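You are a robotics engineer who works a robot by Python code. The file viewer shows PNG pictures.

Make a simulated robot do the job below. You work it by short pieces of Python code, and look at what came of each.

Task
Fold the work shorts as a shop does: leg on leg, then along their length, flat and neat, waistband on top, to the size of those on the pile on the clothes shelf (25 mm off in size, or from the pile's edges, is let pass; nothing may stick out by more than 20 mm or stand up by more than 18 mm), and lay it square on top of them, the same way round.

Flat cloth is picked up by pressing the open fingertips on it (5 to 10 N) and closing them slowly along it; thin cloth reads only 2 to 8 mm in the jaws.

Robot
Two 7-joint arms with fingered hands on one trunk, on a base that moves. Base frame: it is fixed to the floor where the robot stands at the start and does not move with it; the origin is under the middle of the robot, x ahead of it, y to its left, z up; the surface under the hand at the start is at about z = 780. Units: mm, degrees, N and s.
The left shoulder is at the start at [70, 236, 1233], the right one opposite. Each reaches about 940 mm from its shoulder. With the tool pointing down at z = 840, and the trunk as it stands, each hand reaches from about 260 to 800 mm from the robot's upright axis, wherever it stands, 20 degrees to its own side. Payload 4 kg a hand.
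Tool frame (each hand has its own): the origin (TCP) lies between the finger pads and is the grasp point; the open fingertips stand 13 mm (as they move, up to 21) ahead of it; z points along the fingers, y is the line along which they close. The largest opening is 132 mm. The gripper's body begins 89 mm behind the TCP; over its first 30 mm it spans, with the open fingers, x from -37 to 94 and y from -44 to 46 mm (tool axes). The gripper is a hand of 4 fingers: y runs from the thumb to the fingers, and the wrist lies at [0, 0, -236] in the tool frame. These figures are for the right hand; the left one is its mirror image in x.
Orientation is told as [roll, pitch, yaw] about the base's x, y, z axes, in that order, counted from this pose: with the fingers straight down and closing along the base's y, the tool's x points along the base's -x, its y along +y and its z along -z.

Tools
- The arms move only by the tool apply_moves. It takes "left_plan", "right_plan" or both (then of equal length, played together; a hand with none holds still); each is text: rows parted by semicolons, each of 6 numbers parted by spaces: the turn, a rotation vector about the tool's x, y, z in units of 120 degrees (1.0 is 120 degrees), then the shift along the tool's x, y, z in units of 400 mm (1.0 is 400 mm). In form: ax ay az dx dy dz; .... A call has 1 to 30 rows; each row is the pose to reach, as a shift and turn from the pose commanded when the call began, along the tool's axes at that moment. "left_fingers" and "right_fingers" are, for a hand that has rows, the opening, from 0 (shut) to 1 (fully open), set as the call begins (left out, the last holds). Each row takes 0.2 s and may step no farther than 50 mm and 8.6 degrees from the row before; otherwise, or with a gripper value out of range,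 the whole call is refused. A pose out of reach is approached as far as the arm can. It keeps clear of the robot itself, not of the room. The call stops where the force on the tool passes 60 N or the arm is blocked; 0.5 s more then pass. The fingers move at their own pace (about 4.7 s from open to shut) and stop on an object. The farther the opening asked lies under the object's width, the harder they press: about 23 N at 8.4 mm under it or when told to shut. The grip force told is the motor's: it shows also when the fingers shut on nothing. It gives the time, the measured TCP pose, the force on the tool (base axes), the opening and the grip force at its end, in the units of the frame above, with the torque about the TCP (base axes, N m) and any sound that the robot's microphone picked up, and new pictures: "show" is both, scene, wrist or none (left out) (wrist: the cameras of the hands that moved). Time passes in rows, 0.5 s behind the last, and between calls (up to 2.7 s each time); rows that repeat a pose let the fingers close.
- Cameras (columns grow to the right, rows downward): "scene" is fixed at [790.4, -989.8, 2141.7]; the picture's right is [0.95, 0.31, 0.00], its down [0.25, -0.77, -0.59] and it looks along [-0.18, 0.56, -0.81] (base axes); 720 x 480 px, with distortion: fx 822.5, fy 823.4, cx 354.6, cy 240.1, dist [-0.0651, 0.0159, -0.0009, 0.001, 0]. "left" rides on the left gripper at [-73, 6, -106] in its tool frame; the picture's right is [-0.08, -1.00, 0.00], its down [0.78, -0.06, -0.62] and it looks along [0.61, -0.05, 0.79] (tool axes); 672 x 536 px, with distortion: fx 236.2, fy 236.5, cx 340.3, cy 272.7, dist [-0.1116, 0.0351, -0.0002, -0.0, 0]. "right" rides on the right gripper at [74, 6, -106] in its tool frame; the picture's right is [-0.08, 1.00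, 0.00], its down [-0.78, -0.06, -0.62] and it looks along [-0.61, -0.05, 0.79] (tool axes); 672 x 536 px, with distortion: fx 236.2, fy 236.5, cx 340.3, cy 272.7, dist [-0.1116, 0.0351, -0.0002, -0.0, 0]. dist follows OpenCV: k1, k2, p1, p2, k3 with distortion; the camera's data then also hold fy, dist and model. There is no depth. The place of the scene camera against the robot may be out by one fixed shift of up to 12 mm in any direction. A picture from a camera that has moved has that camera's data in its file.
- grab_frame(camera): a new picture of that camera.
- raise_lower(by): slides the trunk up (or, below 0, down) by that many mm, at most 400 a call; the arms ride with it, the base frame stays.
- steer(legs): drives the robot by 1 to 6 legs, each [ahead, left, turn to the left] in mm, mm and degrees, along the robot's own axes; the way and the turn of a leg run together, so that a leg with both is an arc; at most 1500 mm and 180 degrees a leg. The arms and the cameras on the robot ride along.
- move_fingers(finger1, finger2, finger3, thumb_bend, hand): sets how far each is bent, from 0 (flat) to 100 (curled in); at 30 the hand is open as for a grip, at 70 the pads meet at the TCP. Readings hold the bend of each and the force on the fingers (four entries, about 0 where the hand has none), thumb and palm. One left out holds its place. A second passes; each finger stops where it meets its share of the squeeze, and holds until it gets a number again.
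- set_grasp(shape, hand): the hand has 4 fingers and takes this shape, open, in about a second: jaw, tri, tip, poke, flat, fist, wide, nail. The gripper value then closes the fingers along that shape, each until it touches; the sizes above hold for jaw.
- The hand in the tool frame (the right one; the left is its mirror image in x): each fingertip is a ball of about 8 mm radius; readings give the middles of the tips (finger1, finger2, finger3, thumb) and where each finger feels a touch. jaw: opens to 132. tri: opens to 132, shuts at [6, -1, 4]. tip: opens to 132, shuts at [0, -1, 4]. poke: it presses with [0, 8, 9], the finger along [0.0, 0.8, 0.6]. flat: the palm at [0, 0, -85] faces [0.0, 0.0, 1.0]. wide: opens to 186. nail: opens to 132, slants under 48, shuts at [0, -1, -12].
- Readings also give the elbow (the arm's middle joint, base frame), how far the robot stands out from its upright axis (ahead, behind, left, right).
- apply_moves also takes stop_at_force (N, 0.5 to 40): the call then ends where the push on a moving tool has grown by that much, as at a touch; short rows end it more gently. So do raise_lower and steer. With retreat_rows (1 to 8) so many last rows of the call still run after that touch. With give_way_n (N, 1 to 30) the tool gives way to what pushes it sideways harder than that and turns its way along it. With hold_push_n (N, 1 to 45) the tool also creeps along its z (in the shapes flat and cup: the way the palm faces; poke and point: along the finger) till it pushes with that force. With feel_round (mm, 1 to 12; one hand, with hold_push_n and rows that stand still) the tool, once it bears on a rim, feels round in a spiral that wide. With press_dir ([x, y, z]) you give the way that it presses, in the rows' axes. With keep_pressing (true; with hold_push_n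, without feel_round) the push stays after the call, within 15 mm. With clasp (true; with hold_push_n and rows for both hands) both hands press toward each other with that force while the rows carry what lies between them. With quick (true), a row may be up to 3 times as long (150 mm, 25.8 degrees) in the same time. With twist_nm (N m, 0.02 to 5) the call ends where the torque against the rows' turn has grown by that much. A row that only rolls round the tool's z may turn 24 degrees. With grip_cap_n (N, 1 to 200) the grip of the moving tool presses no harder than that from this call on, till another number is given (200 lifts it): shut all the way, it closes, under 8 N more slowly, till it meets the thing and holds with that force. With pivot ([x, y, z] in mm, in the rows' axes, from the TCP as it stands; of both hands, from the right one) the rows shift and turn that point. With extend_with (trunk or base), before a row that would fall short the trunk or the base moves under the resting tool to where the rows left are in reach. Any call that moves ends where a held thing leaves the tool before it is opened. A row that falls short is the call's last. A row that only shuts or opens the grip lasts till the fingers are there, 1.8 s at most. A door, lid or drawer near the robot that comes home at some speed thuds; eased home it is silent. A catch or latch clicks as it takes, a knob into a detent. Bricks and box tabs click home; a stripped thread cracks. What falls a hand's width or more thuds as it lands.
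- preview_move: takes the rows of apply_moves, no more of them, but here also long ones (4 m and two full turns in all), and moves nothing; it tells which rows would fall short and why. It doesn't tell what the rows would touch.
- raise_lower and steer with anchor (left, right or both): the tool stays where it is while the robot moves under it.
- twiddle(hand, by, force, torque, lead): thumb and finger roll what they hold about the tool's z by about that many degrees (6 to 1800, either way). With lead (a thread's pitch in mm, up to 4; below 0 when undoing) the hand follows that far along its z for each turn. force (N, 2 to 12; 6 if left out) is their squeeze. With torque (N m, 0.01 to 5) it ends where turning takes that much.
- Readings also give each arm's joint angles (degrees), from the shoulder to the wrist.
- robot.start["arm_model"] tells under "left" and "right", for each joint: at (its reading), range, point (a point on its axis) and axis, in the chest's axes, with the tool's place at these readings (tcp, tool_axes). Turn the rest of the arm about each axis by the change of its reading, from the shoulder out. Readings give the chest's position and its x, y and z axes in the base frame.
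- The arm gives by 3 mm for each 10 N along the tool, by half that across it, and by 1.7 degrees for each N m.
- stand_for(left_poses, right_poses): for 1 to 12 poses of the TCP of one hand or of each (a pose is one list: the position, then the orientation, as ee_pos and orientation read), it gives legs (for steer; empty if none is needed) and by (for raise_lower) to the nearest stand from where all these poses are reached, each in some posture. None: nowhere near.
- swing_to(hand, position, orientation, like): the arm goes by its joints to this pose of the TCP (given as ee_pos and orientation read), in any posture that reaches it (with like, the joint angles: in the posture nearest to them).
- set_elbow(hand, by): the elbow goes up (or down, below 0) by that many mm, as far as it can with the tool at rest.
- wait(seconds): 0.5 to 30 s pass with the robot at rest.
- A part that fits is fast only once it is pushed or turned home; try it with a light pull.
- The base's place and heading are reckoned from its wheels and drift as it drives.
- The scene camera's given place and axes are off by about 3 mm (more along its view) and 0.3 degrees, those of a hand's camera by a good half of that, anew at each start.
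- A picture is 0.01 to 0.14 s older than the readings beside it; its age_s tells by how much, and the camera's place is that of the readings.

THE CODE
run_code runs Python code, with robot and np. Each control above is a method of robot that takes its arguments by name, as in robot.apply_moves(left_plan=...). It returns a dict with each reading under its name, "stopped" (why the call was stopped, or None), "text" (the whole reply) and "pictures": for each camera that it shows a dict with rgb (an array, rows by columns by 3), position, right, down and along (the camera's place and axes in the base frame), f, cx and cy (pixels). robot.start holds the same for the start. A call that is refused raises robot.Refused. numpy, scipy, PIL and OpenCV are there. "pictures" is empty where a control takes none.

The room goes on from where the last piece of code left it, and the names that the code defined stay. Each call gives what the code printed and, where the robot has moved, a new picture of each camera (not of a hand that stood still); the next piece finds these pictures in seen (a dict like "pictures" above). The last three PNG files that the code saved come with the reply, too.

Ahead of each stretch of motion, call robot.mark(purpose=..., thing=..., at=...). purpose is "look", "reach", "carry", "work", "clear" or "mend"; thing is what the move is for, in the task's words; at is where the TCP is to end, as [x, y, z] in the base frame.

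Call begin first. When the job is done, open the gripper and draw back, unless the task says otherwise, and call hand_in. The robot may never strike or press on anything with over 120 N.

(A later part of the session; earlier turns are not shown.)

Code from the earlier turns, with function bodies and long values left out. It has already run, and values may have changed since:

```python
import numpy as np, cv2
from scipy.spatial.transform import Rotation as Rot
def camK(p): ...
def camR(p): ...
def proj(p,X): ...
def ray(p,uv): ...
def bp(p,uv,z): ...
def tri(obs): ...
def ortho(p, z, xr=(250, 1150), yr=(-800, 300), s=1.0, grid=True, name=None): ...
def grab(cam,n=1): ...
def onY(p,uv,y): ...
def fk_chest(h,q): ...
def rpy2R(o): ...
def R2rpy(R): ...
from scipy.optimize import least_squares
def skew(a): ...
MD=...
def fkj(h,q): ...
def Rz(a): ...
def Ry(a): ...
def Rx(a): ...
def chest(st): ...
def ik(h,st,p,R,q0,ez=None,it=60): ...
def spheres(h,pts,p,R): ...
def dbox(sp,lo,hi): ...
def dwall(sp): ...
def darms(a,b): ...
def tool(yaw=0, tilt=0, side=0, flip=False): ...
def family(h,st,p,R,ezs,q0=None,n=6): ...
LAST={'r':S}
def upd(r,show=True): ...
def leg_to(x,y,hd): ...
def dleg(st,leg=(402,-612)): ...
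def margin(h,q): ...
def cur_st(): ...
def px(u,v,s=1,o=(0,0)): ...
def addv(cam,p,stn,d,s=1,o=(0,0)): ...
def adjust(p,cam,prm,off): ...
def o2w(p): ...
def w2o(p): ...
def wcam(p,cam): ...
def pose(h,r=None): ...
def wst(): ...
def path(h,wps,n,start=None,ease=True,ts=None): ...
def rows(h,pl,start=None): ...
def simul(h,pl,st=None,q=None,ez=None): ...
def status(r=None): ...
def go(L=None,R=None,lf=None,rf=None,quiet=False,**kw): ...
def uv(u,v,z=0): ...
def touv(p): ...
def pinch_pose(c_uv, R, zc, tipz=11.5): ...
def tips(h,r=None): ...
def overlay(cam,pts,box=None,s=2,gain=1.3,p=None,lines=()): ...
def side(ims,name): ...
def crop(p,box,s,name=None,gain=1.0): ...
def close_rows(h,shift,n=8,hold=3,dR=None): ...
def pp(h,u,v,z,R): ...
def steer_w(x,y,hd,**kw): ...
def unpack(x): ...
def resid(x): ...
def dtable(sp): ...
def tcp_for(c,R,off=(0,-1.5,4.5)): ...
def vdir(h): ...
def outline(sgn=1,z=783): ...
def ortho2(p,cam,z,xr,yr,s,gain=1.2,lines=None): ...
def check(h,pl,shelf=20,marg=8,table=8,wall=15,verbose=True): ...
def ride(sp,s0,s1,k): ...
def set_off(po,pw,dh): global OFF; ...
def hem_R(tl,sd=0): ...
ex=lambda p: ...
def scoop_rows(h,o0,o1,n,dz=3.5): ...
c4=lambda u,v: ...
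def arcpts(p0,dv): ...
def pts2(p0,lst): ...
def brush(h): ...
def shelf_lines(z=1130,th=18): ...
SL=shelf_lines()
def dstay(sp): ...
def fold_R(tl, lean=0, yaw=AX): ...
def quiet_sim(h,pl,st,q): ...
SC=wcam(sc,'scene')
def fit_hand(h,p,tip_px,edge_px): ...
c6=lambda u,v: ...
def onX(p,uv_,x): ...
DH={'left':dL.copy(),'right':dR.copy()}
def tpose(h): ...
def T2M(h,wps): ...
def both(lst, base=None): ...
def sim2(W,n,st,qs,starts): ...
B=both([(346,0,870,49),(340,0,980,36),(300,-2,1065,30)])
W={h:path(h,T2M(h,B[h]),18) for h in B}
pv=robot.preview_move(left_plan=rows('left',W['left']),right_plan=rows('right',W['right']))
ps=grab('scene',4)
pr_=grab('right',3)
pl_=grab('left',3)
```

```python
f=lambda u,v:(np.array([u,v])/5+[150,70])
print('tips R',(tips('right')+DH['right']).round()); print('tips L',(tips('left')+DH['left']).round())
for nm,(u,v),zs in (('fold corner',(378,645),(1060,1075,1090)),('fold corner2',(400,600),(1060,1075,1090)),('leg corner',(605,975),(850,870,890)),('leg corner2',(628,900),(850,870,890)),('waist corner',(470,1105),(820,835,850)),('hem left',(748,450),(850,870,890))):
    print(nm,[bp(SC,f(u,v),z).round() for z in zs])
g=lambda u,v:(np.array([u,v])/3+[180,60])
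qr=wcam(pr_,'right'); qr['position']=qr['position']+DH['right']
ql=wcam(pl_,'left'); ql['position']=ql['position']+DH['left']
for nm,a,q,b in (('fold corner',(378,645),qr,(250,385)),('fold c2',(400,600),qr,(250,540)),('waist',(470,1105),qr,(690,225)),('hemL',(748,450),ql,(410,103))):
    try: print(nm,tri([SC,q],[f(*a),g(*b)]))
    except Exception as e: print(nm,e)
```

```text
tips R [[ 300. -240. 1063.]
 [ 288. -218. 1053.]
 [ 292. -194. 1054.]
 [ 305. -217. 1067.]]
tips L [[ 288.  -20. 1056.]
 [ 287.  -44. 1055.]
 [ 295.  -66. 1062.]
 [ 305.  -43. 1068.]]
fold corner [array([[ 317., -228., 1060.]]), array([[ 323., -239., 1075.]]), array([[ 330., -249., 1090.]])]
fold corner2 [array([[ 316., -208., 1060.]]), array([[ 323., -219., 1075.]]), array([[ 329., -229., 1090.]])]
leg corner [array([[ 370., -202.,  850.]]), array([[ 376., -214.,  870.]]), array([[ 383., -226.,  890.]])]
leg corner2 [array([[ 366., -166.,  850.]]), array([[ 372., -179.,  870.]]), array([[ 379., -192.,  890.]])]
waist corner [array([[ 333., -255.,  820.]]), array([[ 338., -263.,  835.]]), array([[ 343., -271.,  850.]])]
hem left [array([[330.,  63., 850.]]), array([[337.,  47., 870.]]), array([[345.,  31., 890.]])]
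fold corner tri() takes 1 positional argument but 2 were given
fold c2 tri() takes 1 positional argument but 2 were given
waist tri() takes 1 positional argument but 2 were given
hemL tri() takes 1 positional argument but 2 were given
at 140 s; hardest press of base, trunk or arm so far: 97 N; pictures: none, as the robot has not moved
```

```python
for nm,a,q,b in (('fold corner',(378,645),qr,(250,385)),('fold c2',(400,600),qr,(250,540)),('waist',(470,1105),qr,(690,225)),('hemL',(748,450),ql,(410,103)),('hemL2',(698,545),ql,(285,118))):
    X_,e=tri([(SC,f(*a)),(q,g(*b))]); print(nm,X_.round(),np.round(e,1))
pts=[[376,-214,870],[372,-179,870],[338,-263,835],[323,-239,1075]]
print(proj(ql,np.array(pts,float)).round(), proj(qr,np.array(pts,float)).round())
```

```text
fold corner [ 328. -251. 1086.] [3.6 3.6]
fold c2 [ 329. -230. 1090.] [0.1 0.1]
waist [ 334. -259.  824.] [1.7 1.7]
hemL [351.  18. 907.] [0.9 0.9]
hemL2 [329.   7. 851.] [0.4 0.4]
[[314. 257.]
 [312. 240.]
 [286. 272.]
 [347. 388.]] [[364. 176.]
 [367. 203.]
 [404. 133.]
 [289. 214.]]
at 140 s; hardest press of base, trunk or arm so far: 97 N; pictures: none, as the robot has not moved
```

```python
robot.mark(purpose="carry",thing="folded work shorts",at=[float(v) for v in w2o(tpose('right')[0])])
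r=robot.move_fingers(finger1=62,hand='right'); LAST['r']=r; status(); print([l for l in r['text'].split('\n') if 'bend' in l or 'shape' in l])
ps=grab('scene',2); pr_=grab('right',2)
crop(ps,(150,70,350,310),5,None,1.3).save('/tmp/a.png')
crop(pr_,(180,60,520,420),3,None,1.4).save('/tmp/b.png')
```

```text
t 140.5 stopped: None stance [-373.1 -218.3    2.  1122.8]
  left [ 281.   -36.  1063.5] rpy [-30.1   4.5  89.5] F [-0.1, -3.3, -1.5] open 3.8 grip 23.2 elbow [ -70.  195. 1305.] shelf 383 q [ 128.   34. -107.   96.  -72.    8.  -28.]
      tips [[-23.5, 10.1, 3.2], [0.8, 11.7, 5.7], [23.2, 2.6, 5.7], [0.0, -9.3, 3.5]] ff [0.0, 0.0, 0.0, 0.0, 0.0, 0.0]
  right [ 291.6 -219.5 1066.5] rpy [-30.2   4.6  89.6] F [0.5, 2.4, -1.2] open 18.5 grip 0.1 elbow [ -28. -437. 1350.] shelf 373 q [ 133.    4. -116.   81.  -72.   15.  -14.]
      tips [[23.7, 19.3, 5.0], [-0.9, 17.2, 5.9], [-22.8, 11.7, 3.6], [0.0, -4.7, 2.2]] ff [0.0, 0.0, 0.0, 0.1, 0.0, 0.0]
['left_shape: jaw', 'left_bend: [70.0, 67.0, 72.0, 68.0]', 'right_shape: fingers', 'right_bend: [64.0, 64.0, 68.0, 72.0]']
at 141 s; hardest press of base, trunk or arm so far: 97 N; pictures: scene, right, a.png, b.png
```

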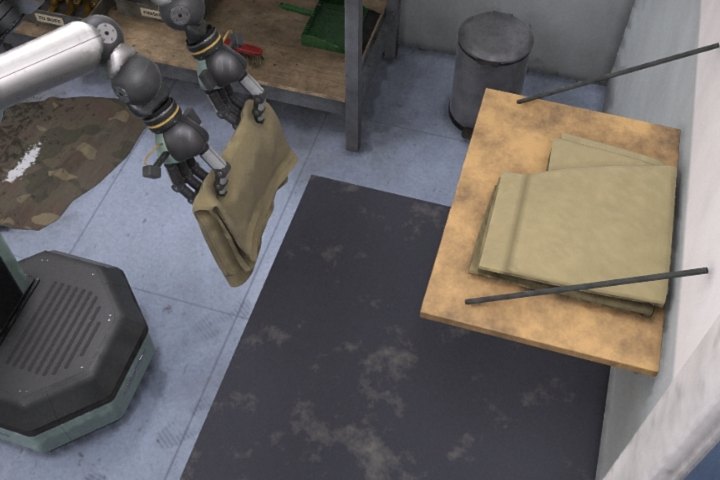

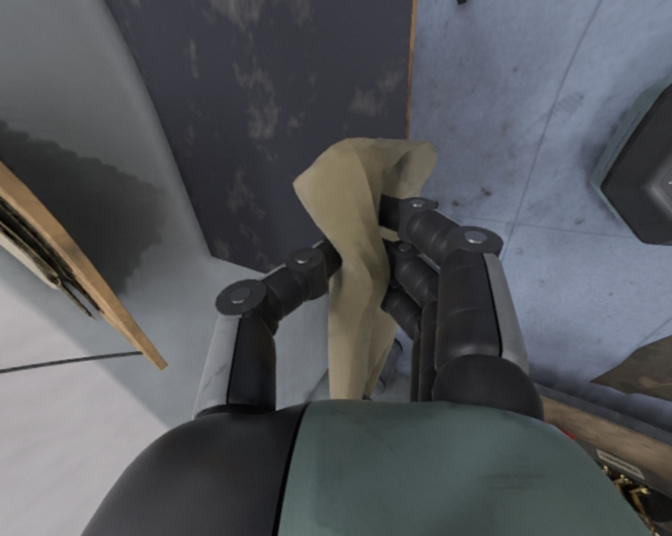

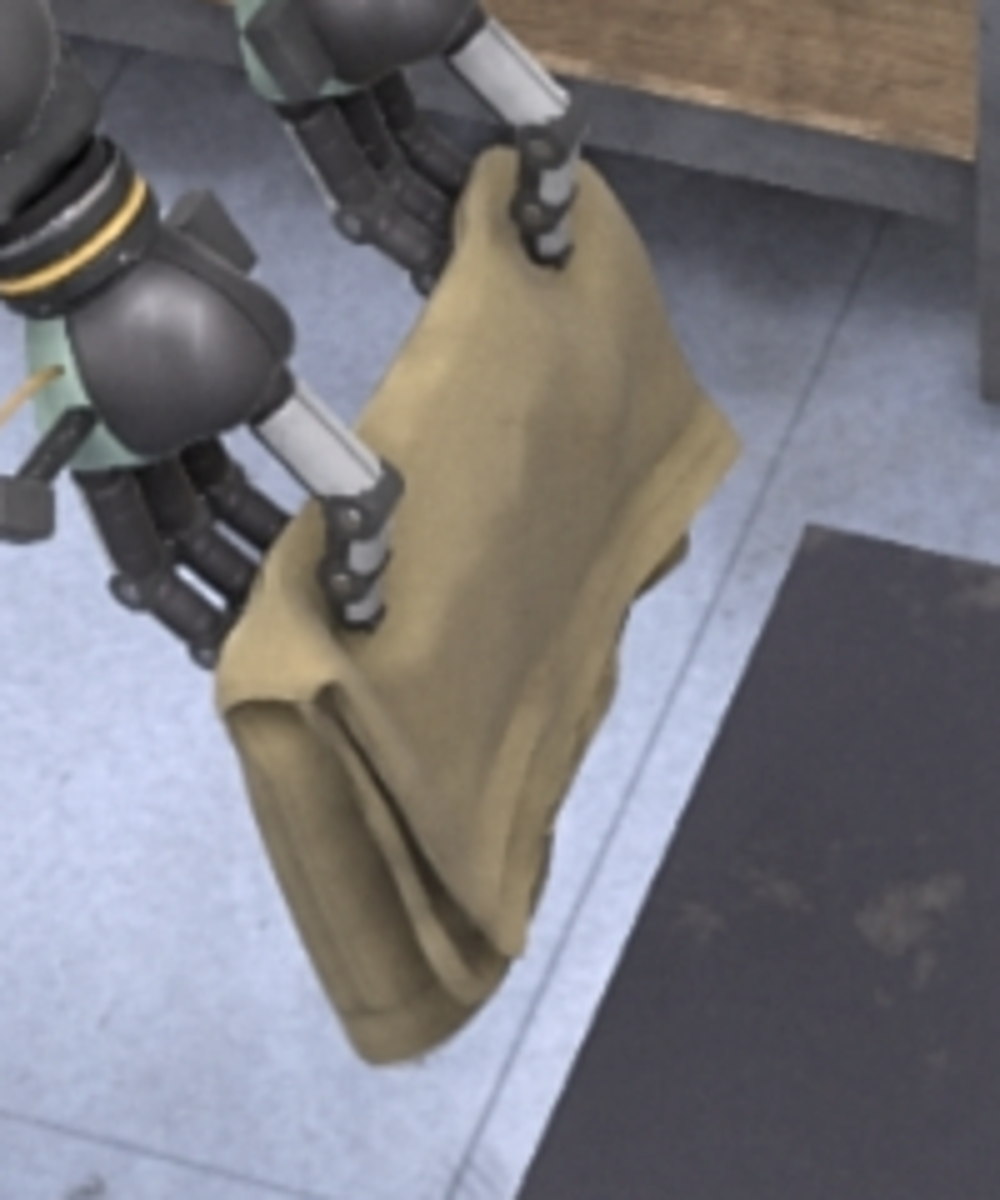

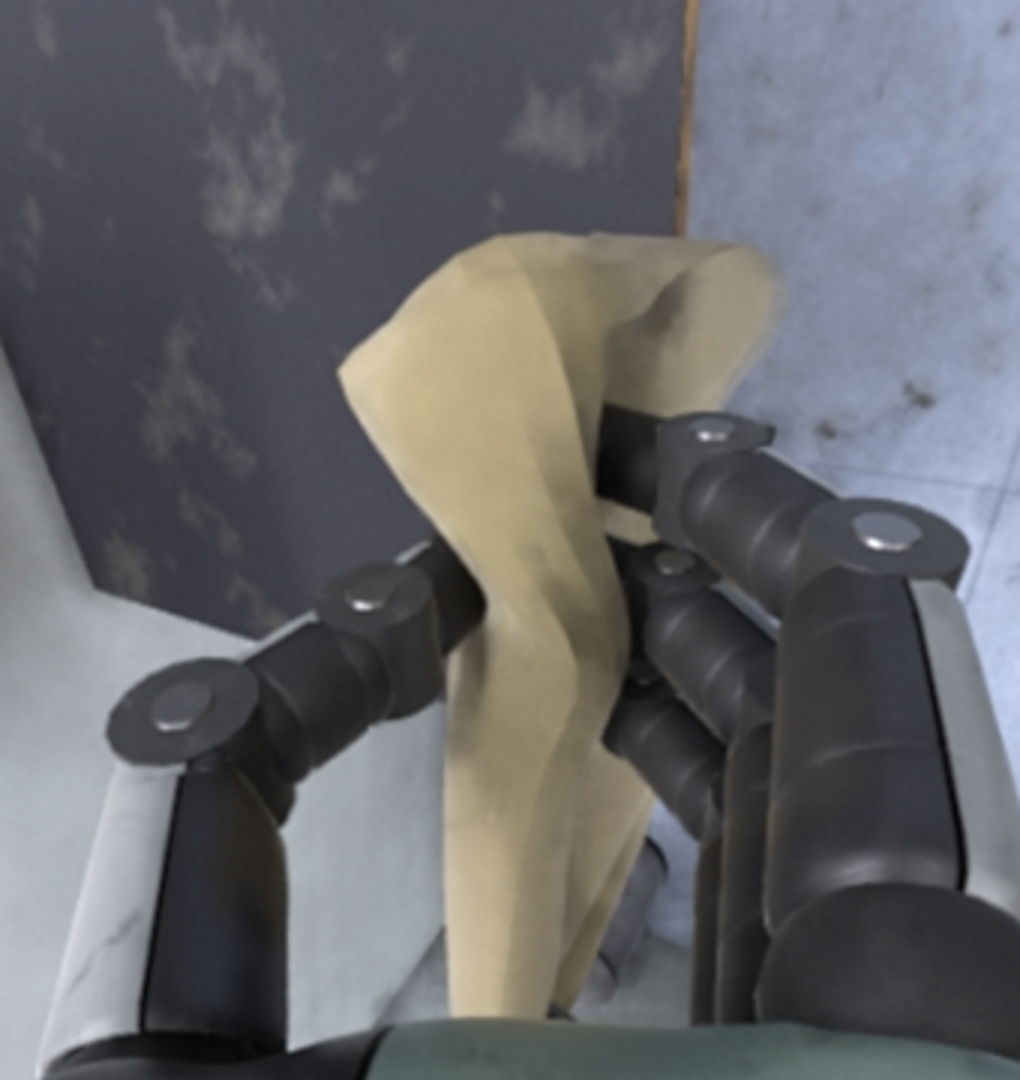

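```python
print(MD['right']['rng'], MD['left']['rng'])
def bothc(lst,gap=-5.):
    B=both(lst); B['left']=[(p+np.array([0,gap,0]),R) for p,R in B['left']]; return B
q0={h:np.array(LAST['r'][h+'_joint angles']) for h in ('left','right')}
st0=np.array(wst())
for bx,cz in ((205,1459),(205,1400),(220,1459),(220,1400),(190,1400)):
    print('base',bx,'chest',cz)
    dx=bx-st0[0]; dz=cz-st0[3]
    B=bothc([(690-dx,-8,1385-dz,30)])
    qs,e=sim2(B,10,st0,q0,{h:tpose(h) for h in B})
    st=(bx,-225,2,cz); S=bothc([(690,-12,1385,30)])
    qs,e=sim2(bothc([(735,-12,1340,28),(850,-12,1265,24),(975,-12,1180,20)]),20,st,qs,{h:S[h][0] for h in S})
```

```text
[[ -66.  170.]
 [ -23.  147.]
 [-147.  147.]
 [   2.  144.]
 [ -84.   84.]
 [-115.  115.]
 [-172.  172.]] [[ -66.  170.]
 [ -23.  147.]
 [-147.  147.]
 [   2.  144.]
 [ -84.   84.]
 [-115.  115.]
 [-172.  172.]]
base 205 chest 1459
   left margin 5 err 0 stay/pile/wall [458.7 391.  730. ] [136.  45. -99. 135. -79.  10.   0.] elbow [-132.  252. 1312.]
   right margin 5 err 0 stay/pile/wall [468.1 387.5 730.7] [ 140.   12. -102.  119.  -79.   15.   15.] elbow [ -66. -483. 1385.]
   left margin 6 err 0 stay/pile/wall [23.8 38.2 33.6] [ 103.   17. -118.   61.  -57.   11.  -42.] elbow [ 598.  102. 1523.]
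   right margin 6 err 0 stay/pile/wall [21.  38.2 33.1] [ 103.  -11. -134.   39.  -59.   24.  -30.] elbow [ 612. -355. 1515.]
base 205 chest 1400
   left margin 2 err 0 stay/pile/wall [458.6 391.  730. ] [142.  44. -97. 129. -82.  18.  -4.] elbow [-149.  246. 1334.]
   right margin 2 err 0 stay/pile/wall [468.  387.5 730.7] [ 145.   13. -100.  113.  -82.   22.    9.] elbow [ -91. -489. 1404.]
   left margin 2 err 0 stay/pile/wall [23.8 38.2 33.6] [ 109.   17. -117.   61.  -61.   15.  -42.] elbow [ 591.   99. 1496.]
   right margin 3 err 0 stay/pile/wall [21.  38.2 33.1] [ 108.  -12. -134.   38.  -63.   29.  -32.] elbow [ 605. -352. 1486.]
base 220 chest 1459
   left margin 5 err 0 stay/pile/wall [459.6 392.  730.9] [137.  46. -98. 138. -79.  11.   3.] elbow [-138.  255. 1315.]
   right margin 5 err 0 stay/pile/wall [469.  388.5 731.7] [ 140.   12. -100.  121.  -79.   16.   18.] elbow [ -69. -483. 1388.]
   left margin 5 err 0 stay/pile/wall [23.8 38.2 33.6] [ 104.   20. -117.   67.  -57.    9.  -40.] elbow [ 608.  116. 1527.]
   right margin 5 err 0 stay/pile/wall [21.  38.2 33.1] [ 105.   -8. -131.   48.  -59.   20.  -27.] elbow [ 629. -372. 1530.]
base 220 chest 1400
   left margin 2 err 0 stay/pile/wall [459.5 392.  730.9] [143.  45. -96. 132. -82.  20.  -2.] elbow [-157.  249. 1336.]
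   right margin 2 err 0 stay/pile/wall [468.9 388.5 731.7] [146.  13. -98. 115. -82.  23.  11.] elbow [ -96. -490. 1407.]
   left margin 2 err 0 stay/pile/wall [23.8 38.2 33.6] [ 110.   19. -117.   67.  -61.   13.  -40.] elbow [ 600.  114. 1501.]
   right margin 3 err 0 stay/pile/wall [21.  38.2 33.1] [ 111.   -9. -131.   47.  -63.   25.  -29.] elbow [ 621. -370. 1502.]
base 190 chest 1400
   left margin 2 err 0 stay/pile/wall [457.6 390.1 729. ] [140.  43. -97. 126. -82.  17.  -6.] elbow [-142.  243. 1332.]
   right margin 3 err 0 stay/pile/wall [467.1 386.6 729.8] [ 144.   12. -101.  111.  -81.   21.    6.] elbow [ -87. -487. 1401.]
   left margin 3 err 0 stay/pile/wall [23.8 38.2 33.6] [ 107.   14. -118.   54.  -61.   18.  -45.] elbow [ 582.   82. 1490.]
   right margin 3 err 0 stay/pile/wall [21.  38.2 33.1] [ 105.  -17. -142.   27.  -61.   37.  -34.] elbow [ 586. -327. 1461.]
at 141 s; hardest press of base, trunk or arm so far: 97 N; pictures: none, as the robot has not moved
```

```python
dx=222-st0[0]; dz=333
B=bothc([(685-dx,-5,1388-dz,30)])
W={h:path(h,T2M(h,B[h]),14) for h in B}
pv=robot.preview_move(left_plan=rows('left',W['left']),right_plan=rows('right',W['right'])); print(pv['text'].split('\n')[0])
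robot.mark(purpose="carry",thing="folded work shorts",at=[float(v) for v in w2o([685,-227,1388])])
r=go(W['left'],W['right'])
print([l for l in r['text'].split('\n') if 'trunk' in l])
if r['stopped'] is None and r['right_ft_force'][2]<-0.5:
    LAST['r']=r=robot.raise_lower(by=min(333,r['trunk travel left (down, up)'][1]-2)); status()
    print([l for l in r['text'].split('\n') if 'trunk' in l or 'stands' in l])
```

```text
every row is in reach
t 145.7 stopped: None stance [-373.1 -218.3    2.  1122.3]
  left [  70.8  -43.2 1052.9] rpy [-30.2   4.6  89.6] F [0.0, -5.9, -1.4] open 3.8 grip 23.0 elbow [-173.  251. 1345.] shelf 593 q [ 149.   45. -108.  140.  -71.   14.    4.]
      tips [[-23.5, 10.1, 3.2], [0.8, 11.7, 5.7], [23.2, 3.0, 5.8], [0.0, -9.3, 3.5]] ff [0.0, 0.0, 0.1, 0.0, 0.0, 0.1]
  right [  83.8 -222.5 1056.4] rpy [-30.2   4.2  89.9] F [0.5, 5.3, -1.3] open 20.2 grip 0.2 elbow [ -96. -479. 1410.] shelf 580 q [ 147.   11. -104.  122.  -73.   19.   20.]
      tips [[23.2, 21.0, 6.4], [-0.9, 17.2, 5.9], [-22.8, 11.7, 3.6], [0.0, -4.7, 2.2]] ff [0.0, 0.1, 0.1, 0.0, 0.0, 0.0]
   >> ["left joints allow a turn about the tool's z of: [170.0, -160.0]", "right joints allow a turn about the tool's z of: [150.0, -200.0]", 'hardest press of base, trunk or arm so far: 97 N', 'stops so far: 1']
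['trunk travel left (down, up): [-602.0, 338.0]', 'hardest press of base, trunk or arm so far: 97 N']
t 150.2 stopped: None stance [-373.1 -218.3    2.  1455.1]
  left [  71.8  -43.2 1385.1] rpy [-30.1   4.6  89.5] F [0.2, -7.4, -1.5] open 3.6 grip 23.1 elbow [-174.  250. 1679.] shelf 662 q [ 150.   45. -109.  140.  -71.   14.    4.]
      tips [[-23.5, 10.1, 3.2], [0.8, 11.7, 5.7], [23.2, 3.0, 5.8], [0.0, -9.3, 3.5]] ff [0.0, 0.1, 0.0, 0.1, 0.1, 0.1]
  right [  84.  -222.4 1387.7] rpy [-30.2   4.3  89.9] F [0.3, 6.4, -1.6] open 20.2 grip 0.0 elbow [ -99. -478. 1745.] shelf 652 q [ 148.   10. -104.  123.  -72.   20.   21.]
      tips [[23.2, 21.0, 6.4], [-0.9, 17.2, 5.9], [-22.8, 11.7, 3.6], [0.0, -4.7, 2.2]] ff [0.1, 0.0, 0.0, 0.0, 0.0, 0.1]
['trunk travel left (down, up): [-935.0, 5.0]', 'stands out: [480.0, 290.0, 540.0, 340.0]', 'hardest press of base, trunk or arm so far: 97 N']
at 150 s; hardest press of base, trunk or arm so far: 97 N; pictures: scene, right, left
```

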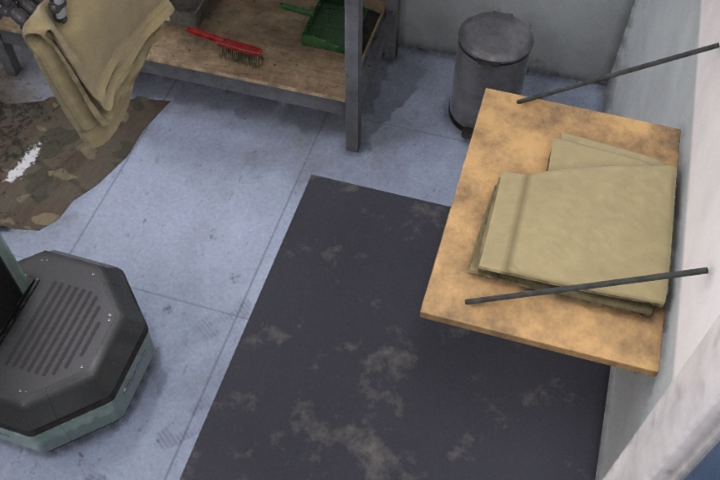

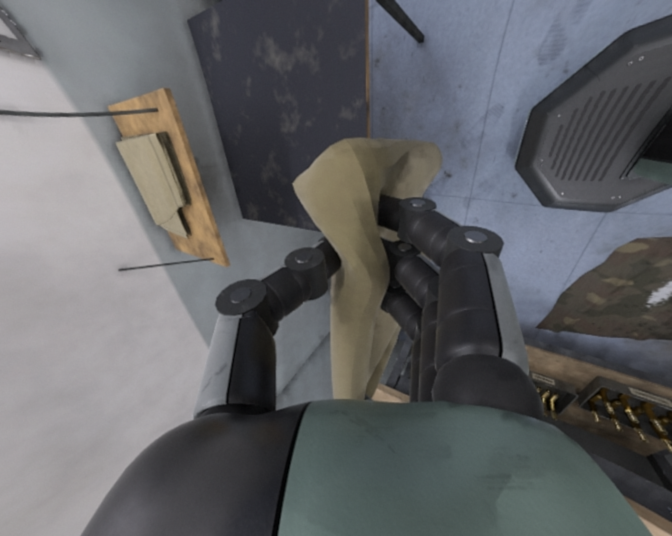

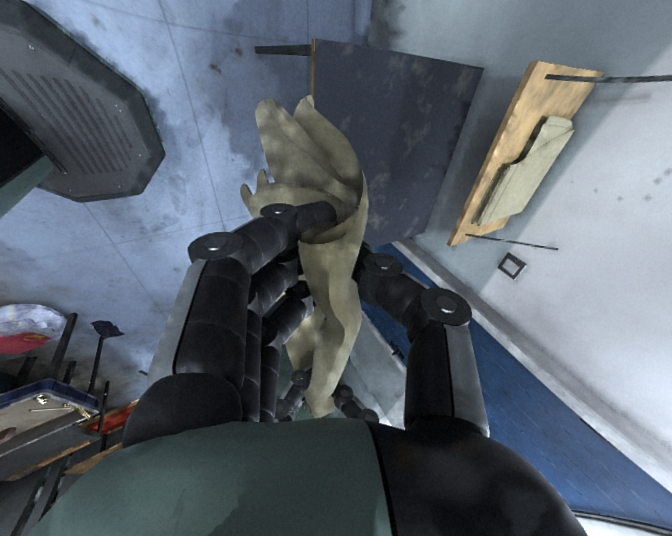

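```python
W={}
for h,s in (('left',-1),('right',1)):
    p,R=pose(h); W[h]=path(h,[(p+np.array([0,3.5*s,0]),R)],2,ease=False)
r=go(W['left'],W['right'])
```

```text
t 151.4 stopped: None stance [-373.1 -218.3    2.  1455.1]
  left [  71.8  -45.  1385. ] rpy [-30.1   4.4  89.7] F [-0.1, -1.2, -1.4] open 3.6 grip 23.1 elbow [-172.  247. 1681.] shelf 662 q [ 149.   45. -109.  140.  -71.   14.    5.]
      tips [[-23.5, 10.1, 3.2], [0.8, 11.7, 5.7], [23.1, 2.9, 5.5], [0.0, -9.3, 3.5]] ff [0.0, 0.0, 0.0, 0.0, 0.0, 0.1]
  right [  83.4 -220.5 1388. ] rpy [-30.2   4.4  89.7] F [0.6, 0.1, -1.5] open 19.9 grip 0.0 elbow [ -99. -474. 1745.] shelf 653 q [ 148.   10. -104.  122.  -72.   20.   21.]
      tips [[23.2, 21.0, 6.4], [-0.9, 17.2, 5.9], [-22.8, 11.7, 3.6], [0.0, -4.7, 2.2]] ff [0.1, 0.0, 0.1, 0.1, 0.1, 0.0]
   >> ["left joints allow a turn about the tool's z of: [170.0, -160.0]", "right joints allow a turn about the tool's z of: [150.0, -200.0]", 'hardest press of base, trunk or arm so far: 97 N', 'stops so far: 1']
at 151 s; hardest press of base, trunk or arm so far: 97 N; pictures: scene
```

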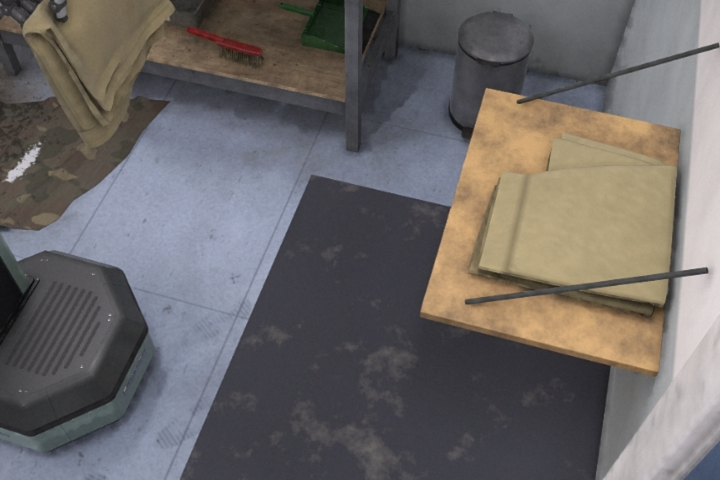

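```python
ps=grab('scene',3); pl_=grab('left',2); pr_=grab('right',2)
qr=wcam(pr_,'right'); qr['position']=qr['position']+DH['right']
ql=wcam(pl_,'left'); ql['position']=ql['position']+DH['left']
crop(ps,(0,200,200,480),4,None,1.6).save('/tmp/a.png')
crop(pl_,(0,0,340,260),3,None,1.4).save('/tmp/b.png')
crop(pr_,(340,0,672,260),3,None,1.4).save('/tmp/c.png')
for z in (200,250,300): print(z,bp(SC,[[37,281],[20,318],[147,322],[122,268],[108,388],[30,437]],z).round())
```

```text
200 [[-456.  -63.  200.]
 [-437. -185.  200.]
 [ -96.  -86.  200.]
 [-244.   53.  200.]
 [-105. -297.  200.]
 [-230. -481.  200.]]
250 [[-423.  -87.  250.]
 [-406. -206.  250.]
 [ -73. -109.  250.]
 [-217.   26.  250.]
 [ -82. -315.  250.]
 [-204. -494.  250.]]
300 [[-391. -111.  300.]
 [-374. -227.  300.]
 [ -50. -132.  300.]
 [-191.   -1.  300.]
 [ -59. -332.  300.]
 [-177. -507.  300.]]
at 152 s; hardest press of base, trunk or arm so far: 97 N; pictures: a.png, b.png, c.png
```

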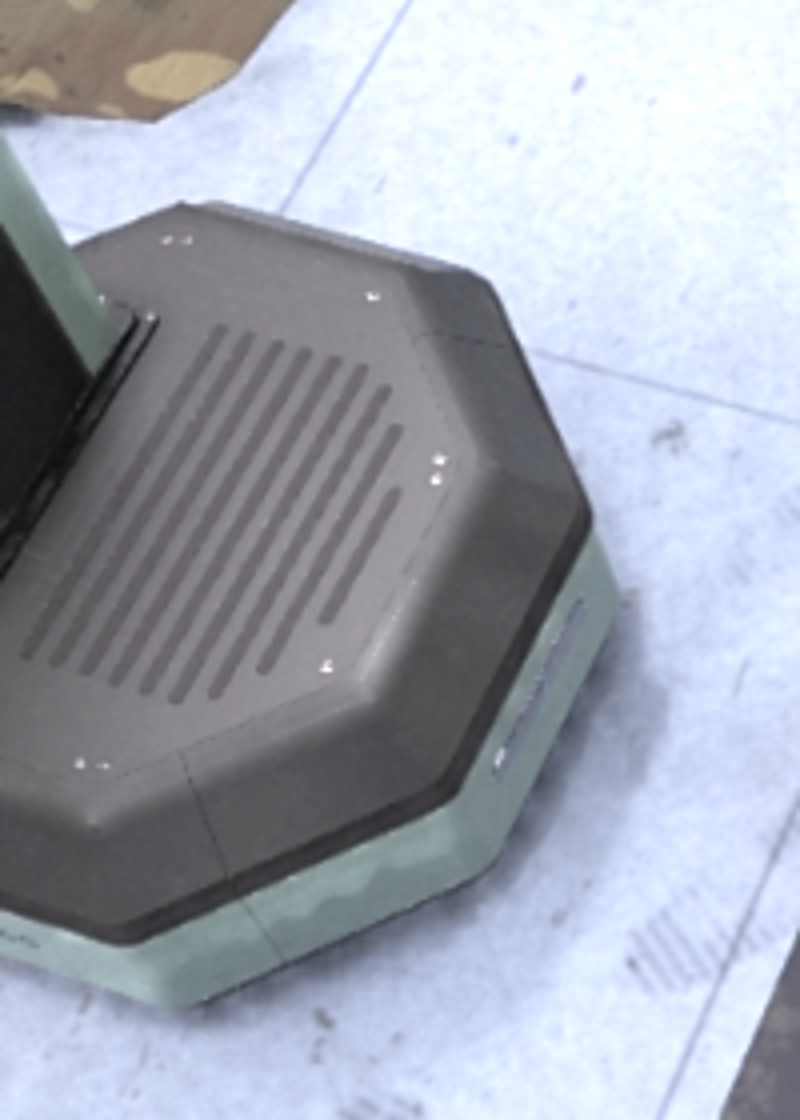

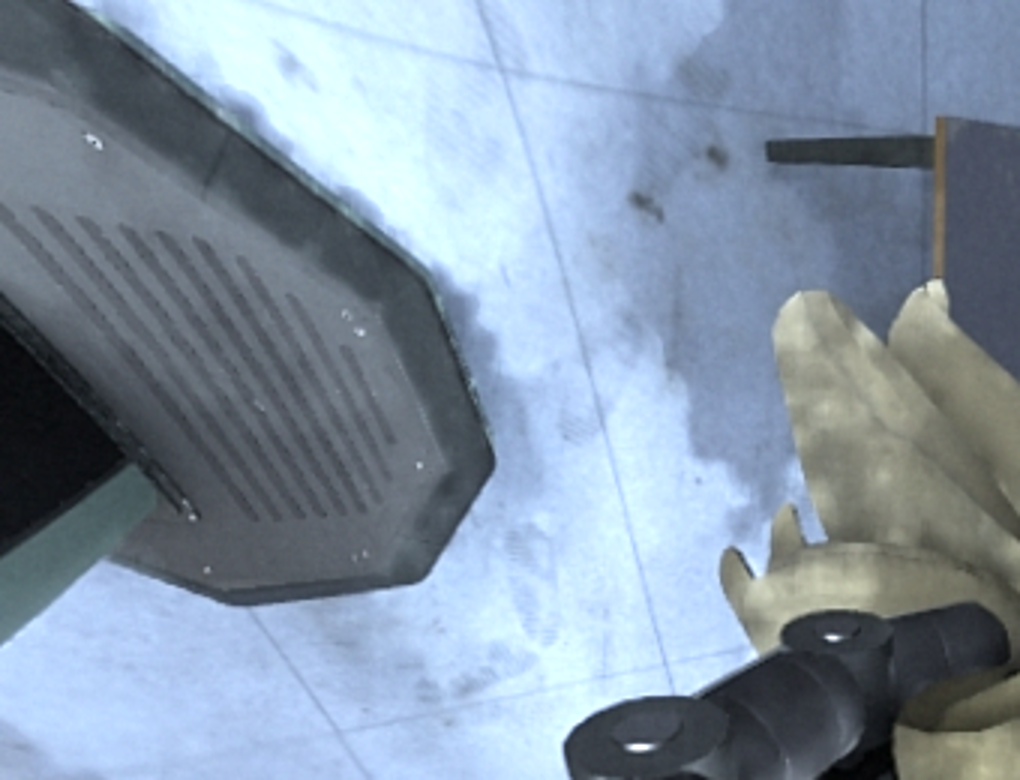

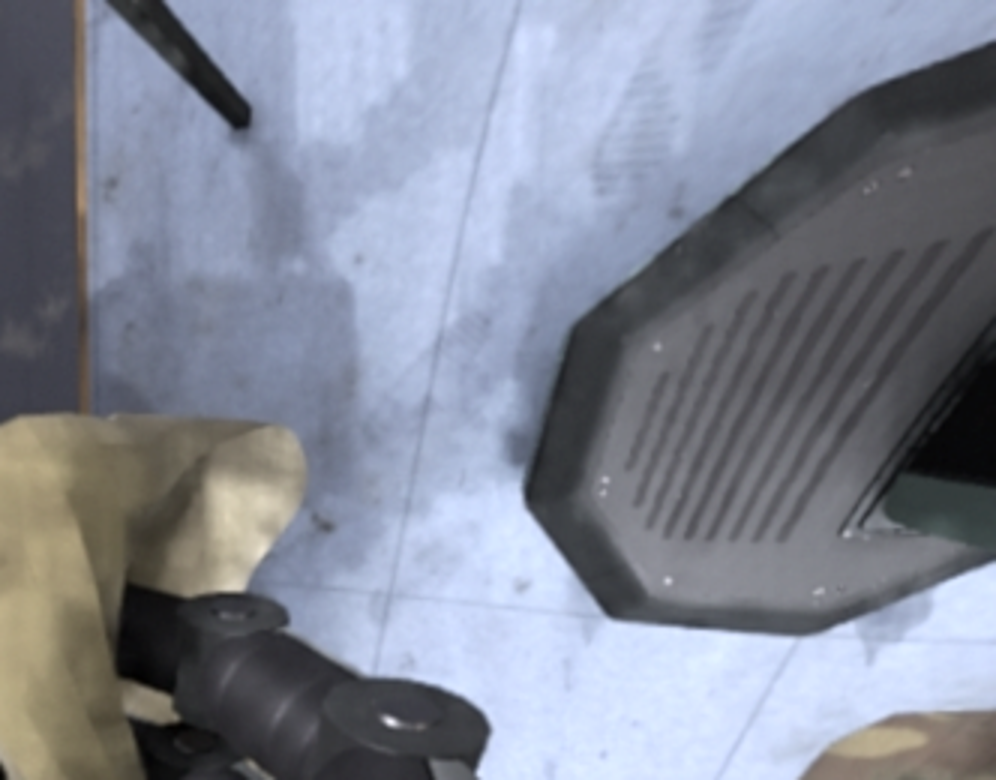

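```python
robot.mark(purpose="carry",thing="folded work shorts",at=[float(v) for v in w2o([680,-232,1388])])
r=steer_w(218,-233,2.0); print([l for l in r['text'].split('\n') if not l.startswith(('left_','right_'))])
```

```text
t 156.5 stopped: None stance [ 232.8 -239.5    2.  1455. ]
  left [ 672.   -65.5 1386.2] rpy [-30.2   4.5  89.5] F [0.0, -1.5, -1.2] open 3.6 grip 23.3 elbow [ 430.  228. 1681.] shelf 269 q [ 149.   45. -109.  140.  -71.   15.    5.]
      tips [[-23.5, 10.1, 3.2], [0.8, 11.7, 5.7], [23.1, 2.9, 5.5], [0.0, -9.3, 3.5]] ff [0.1, 0.0, 0.0, 0.1, 0.1, 0.1]
  right [ 683.5 -241.1 1389.4] rpy [-30.3   4.3  89.6] F [0.6, 0.4, -1.4] open 19.9 grip 0.0 elbow [ 502. -495. 1745.] shelf 272 q [ 148.   10. -104.  122.  -73.   20.   21.]
      tips [[23.2, 21.0, 6.4], [-0.9, 17.2, 5.9], [-22.8, 11.7, 3.6], [0.0, -4.7, 2.2]] ff [0.0, 0.1, 0.1, 0.0, 0.0, 0.1]
['time_s: 156.5', 'trunk travel left (down, up): [-935.0, 5.0]', 'robot x, y, heading: [214.1, -241.1, 1.8]', 'stands out: [480.0, 290.0, 530.0, 340.0]', 'chest position: [214.4, -237.7, 1455.0]', 'chest axes: [[0.9996, 0.03, -0.0014], [-0.03, 0.9996, -0.0012], [0.0013, 0.0012, 1.0]]', 'hardest press of base, trunk or arm so far: 97 N', 'stops so far: 1']
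at 157 s; hardest press of base, trunk or arm so far: 97 N; pictures: scene, right, left
```

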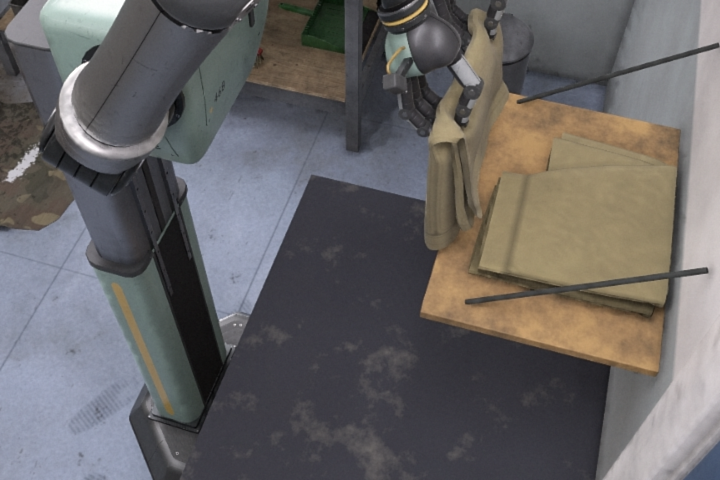

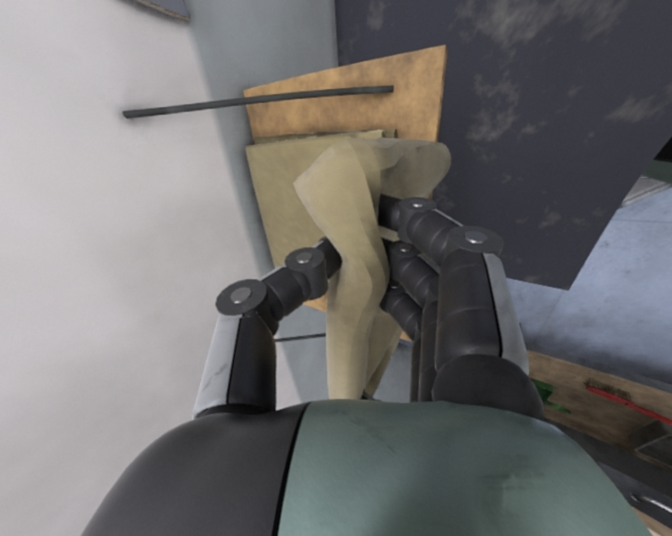

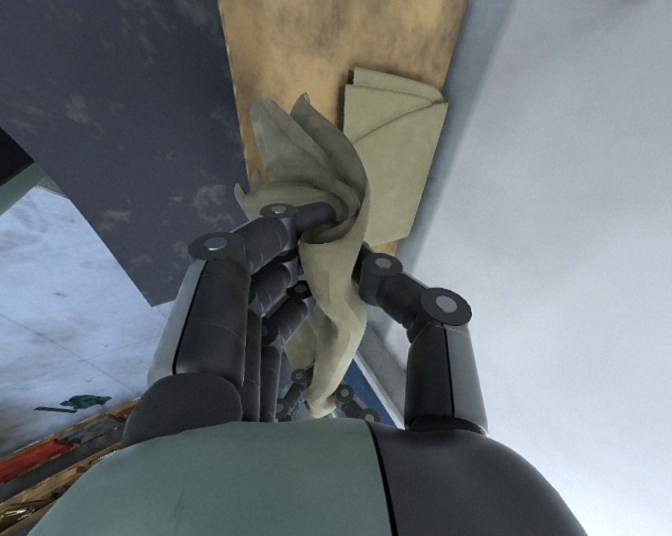

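```python
ps=grab('scene',4); pl_=grab('left',3); pr_=grab('right',3)
print(SL)
def ov(cam,p,d,pts=(),lines=(),box=None,s=2,gain=1.2):
    q=dict(p); 
    return overlay(cam,[np.array(a)-d for a in pts],box,s,gain,p=q,lines=[np.array(l,float)-d for l in lines])
ov('right',pr_,DH['right'],lines=SL,box=(100,20,500,380),s=3).save('/tmp/b.png')
ov('left',pl_,DH['left'],lines=SL,box=(180,0,560,330),s=3).save('/tmp/c.png')
overlay('scene',list(tips('right')+DH['right'])+list(tips('left')+DH['left']),(370,0,570,270),4.5,1.3,p=ps).save('/tmp/a.png')
```

```text
[[array([ 682.4,   94.5, 1130. ]), array([1019. ,  100.6, 1130. ]), array([1028.2, -374.9, 1130. ]), array([ 692.6, -381.4, 1130. ]), array([ 682.4,   94.5, 1130. ])], [array([ 682.4,   94.5, 1112. ]), array([1019. ,  100.6, 1112. ]), array([1028.2, -374.9, 1112. ]), array([ 692.6, -381.4, 1112. ]), array([ 682.4,   94.5, 1112. ])], [array([ 750.7, -345.8, 1133. ]), array([1024. , -339.6, 1329. ])], [array([ 742.3,   75.2, 1133. ]), array([1014.7,   81.3, 1327.2])]]
at 160 s; hardest press of base, trunk or arm so far: 97 N; pictures: b.png, c.png, a.png
```

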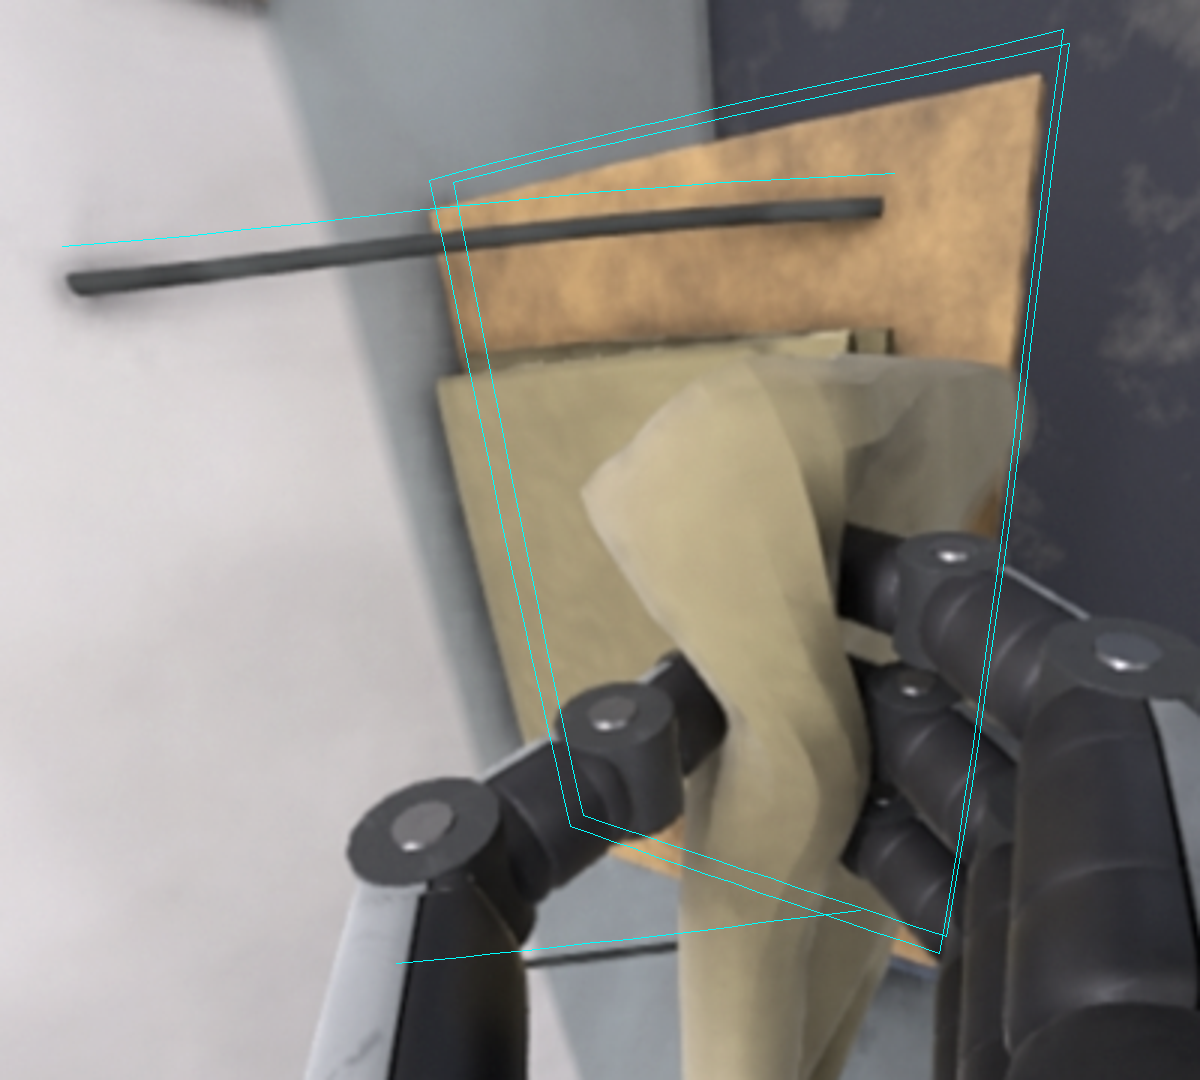

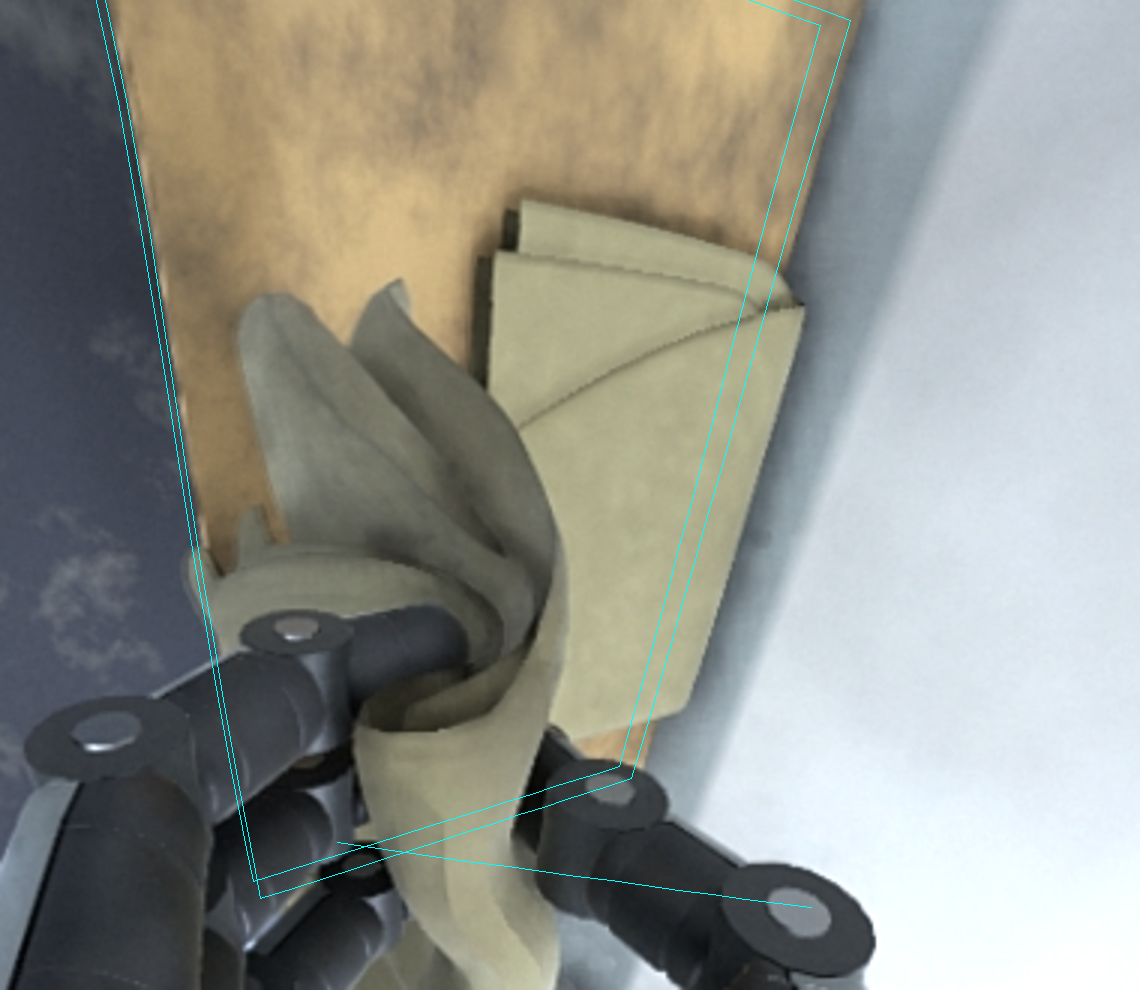

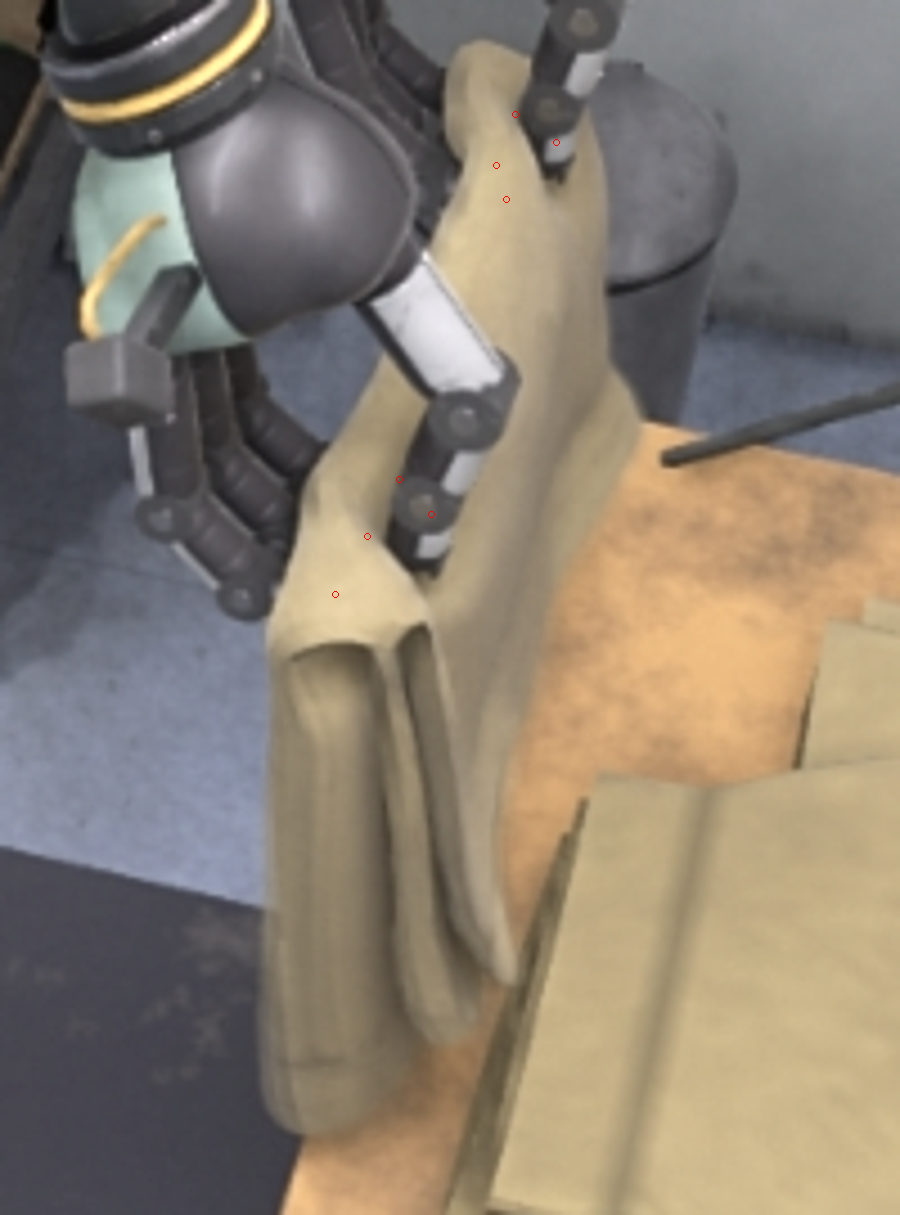

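```python
gr=lambda u,v:(np.array([u,v],float)+0.5)/3-0.5+[100,20]
gl=lambda u,v:(np.array([u,v],float)+0.5)/3-0.5+[180,0]
FL,BL,BR,FR=[np.array(a) for a in SL[0][:4]]; SR=SL[2]; SLf=SL[3]
def fitcam(p,cam,pts,lns,prior):
    q0=wcam(p,cam)
    def mk(x):
        q=dict(q0); Rr=Rot.from_rotvec(np.radians(x[3:])).as_matrix(); t=pose(cam)[0]
        q['position']=t+Rr@(q0['position']-t)+x[:3]
        for k in ('right','down','along'): q[k]=Rr@q0[k]
        return q
    def res(x):
        q=mk(x); r=[]
        for X_,uv in pts: r+=list(proj(q,np.array([X_],float))[0]-uv)
        for (A,B),uv in lns:
            n=np.cross(A-q['position'],B-q['position']); n/=np.linalg.norm(n); r.append(ray(q,uv)[0]@n*236)
        return np.r_[r,(x[:3]-prior)/[15,15,4],x[3:]/[0.5,0.5,1.0]]
    s=least_squares(res,np.r_[prior,0,0,0]); print(cam,s.x.round(1),np.round(s.fun,1)); return s.x,mk(s.x)
xr_,qr=fitcam(pr_,'right',[(FR,gr(1041,75)),(BR,gr(430,212)),(SR[0],gr(882,207)),(SR[1],gr(70,284))],[((SLf[0],SLf[1]),gr(530,964)),((SLf[0],SLf[1]),gr(675,947)),((FL,FR),gr(1012,370)),((FL,FR),gr(1030,200))],DH['right'])
# pile corners from scene + right camera
crop(ps,(460,120,700,330),5,None,1.2).save('/tmp/a.png')
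crop(pl_,(200,0,500,300),4,None,1.2).save('/tmp/b.png')
```

```text
right [ 3.5 -6.1 -2.7 -0.4  0.1 -0.4] [ 0.5  0.  -0.6 -0.9 -0.   0.   0.5  0.3  0.1  0.2  0.3  0.4 -0.2 -0.6 -0.4 -0.8  0.2 -0.4]
at 160 s; hardest press of base, trunk or arm so far: 97 N; pictures: a.png, b.png
```

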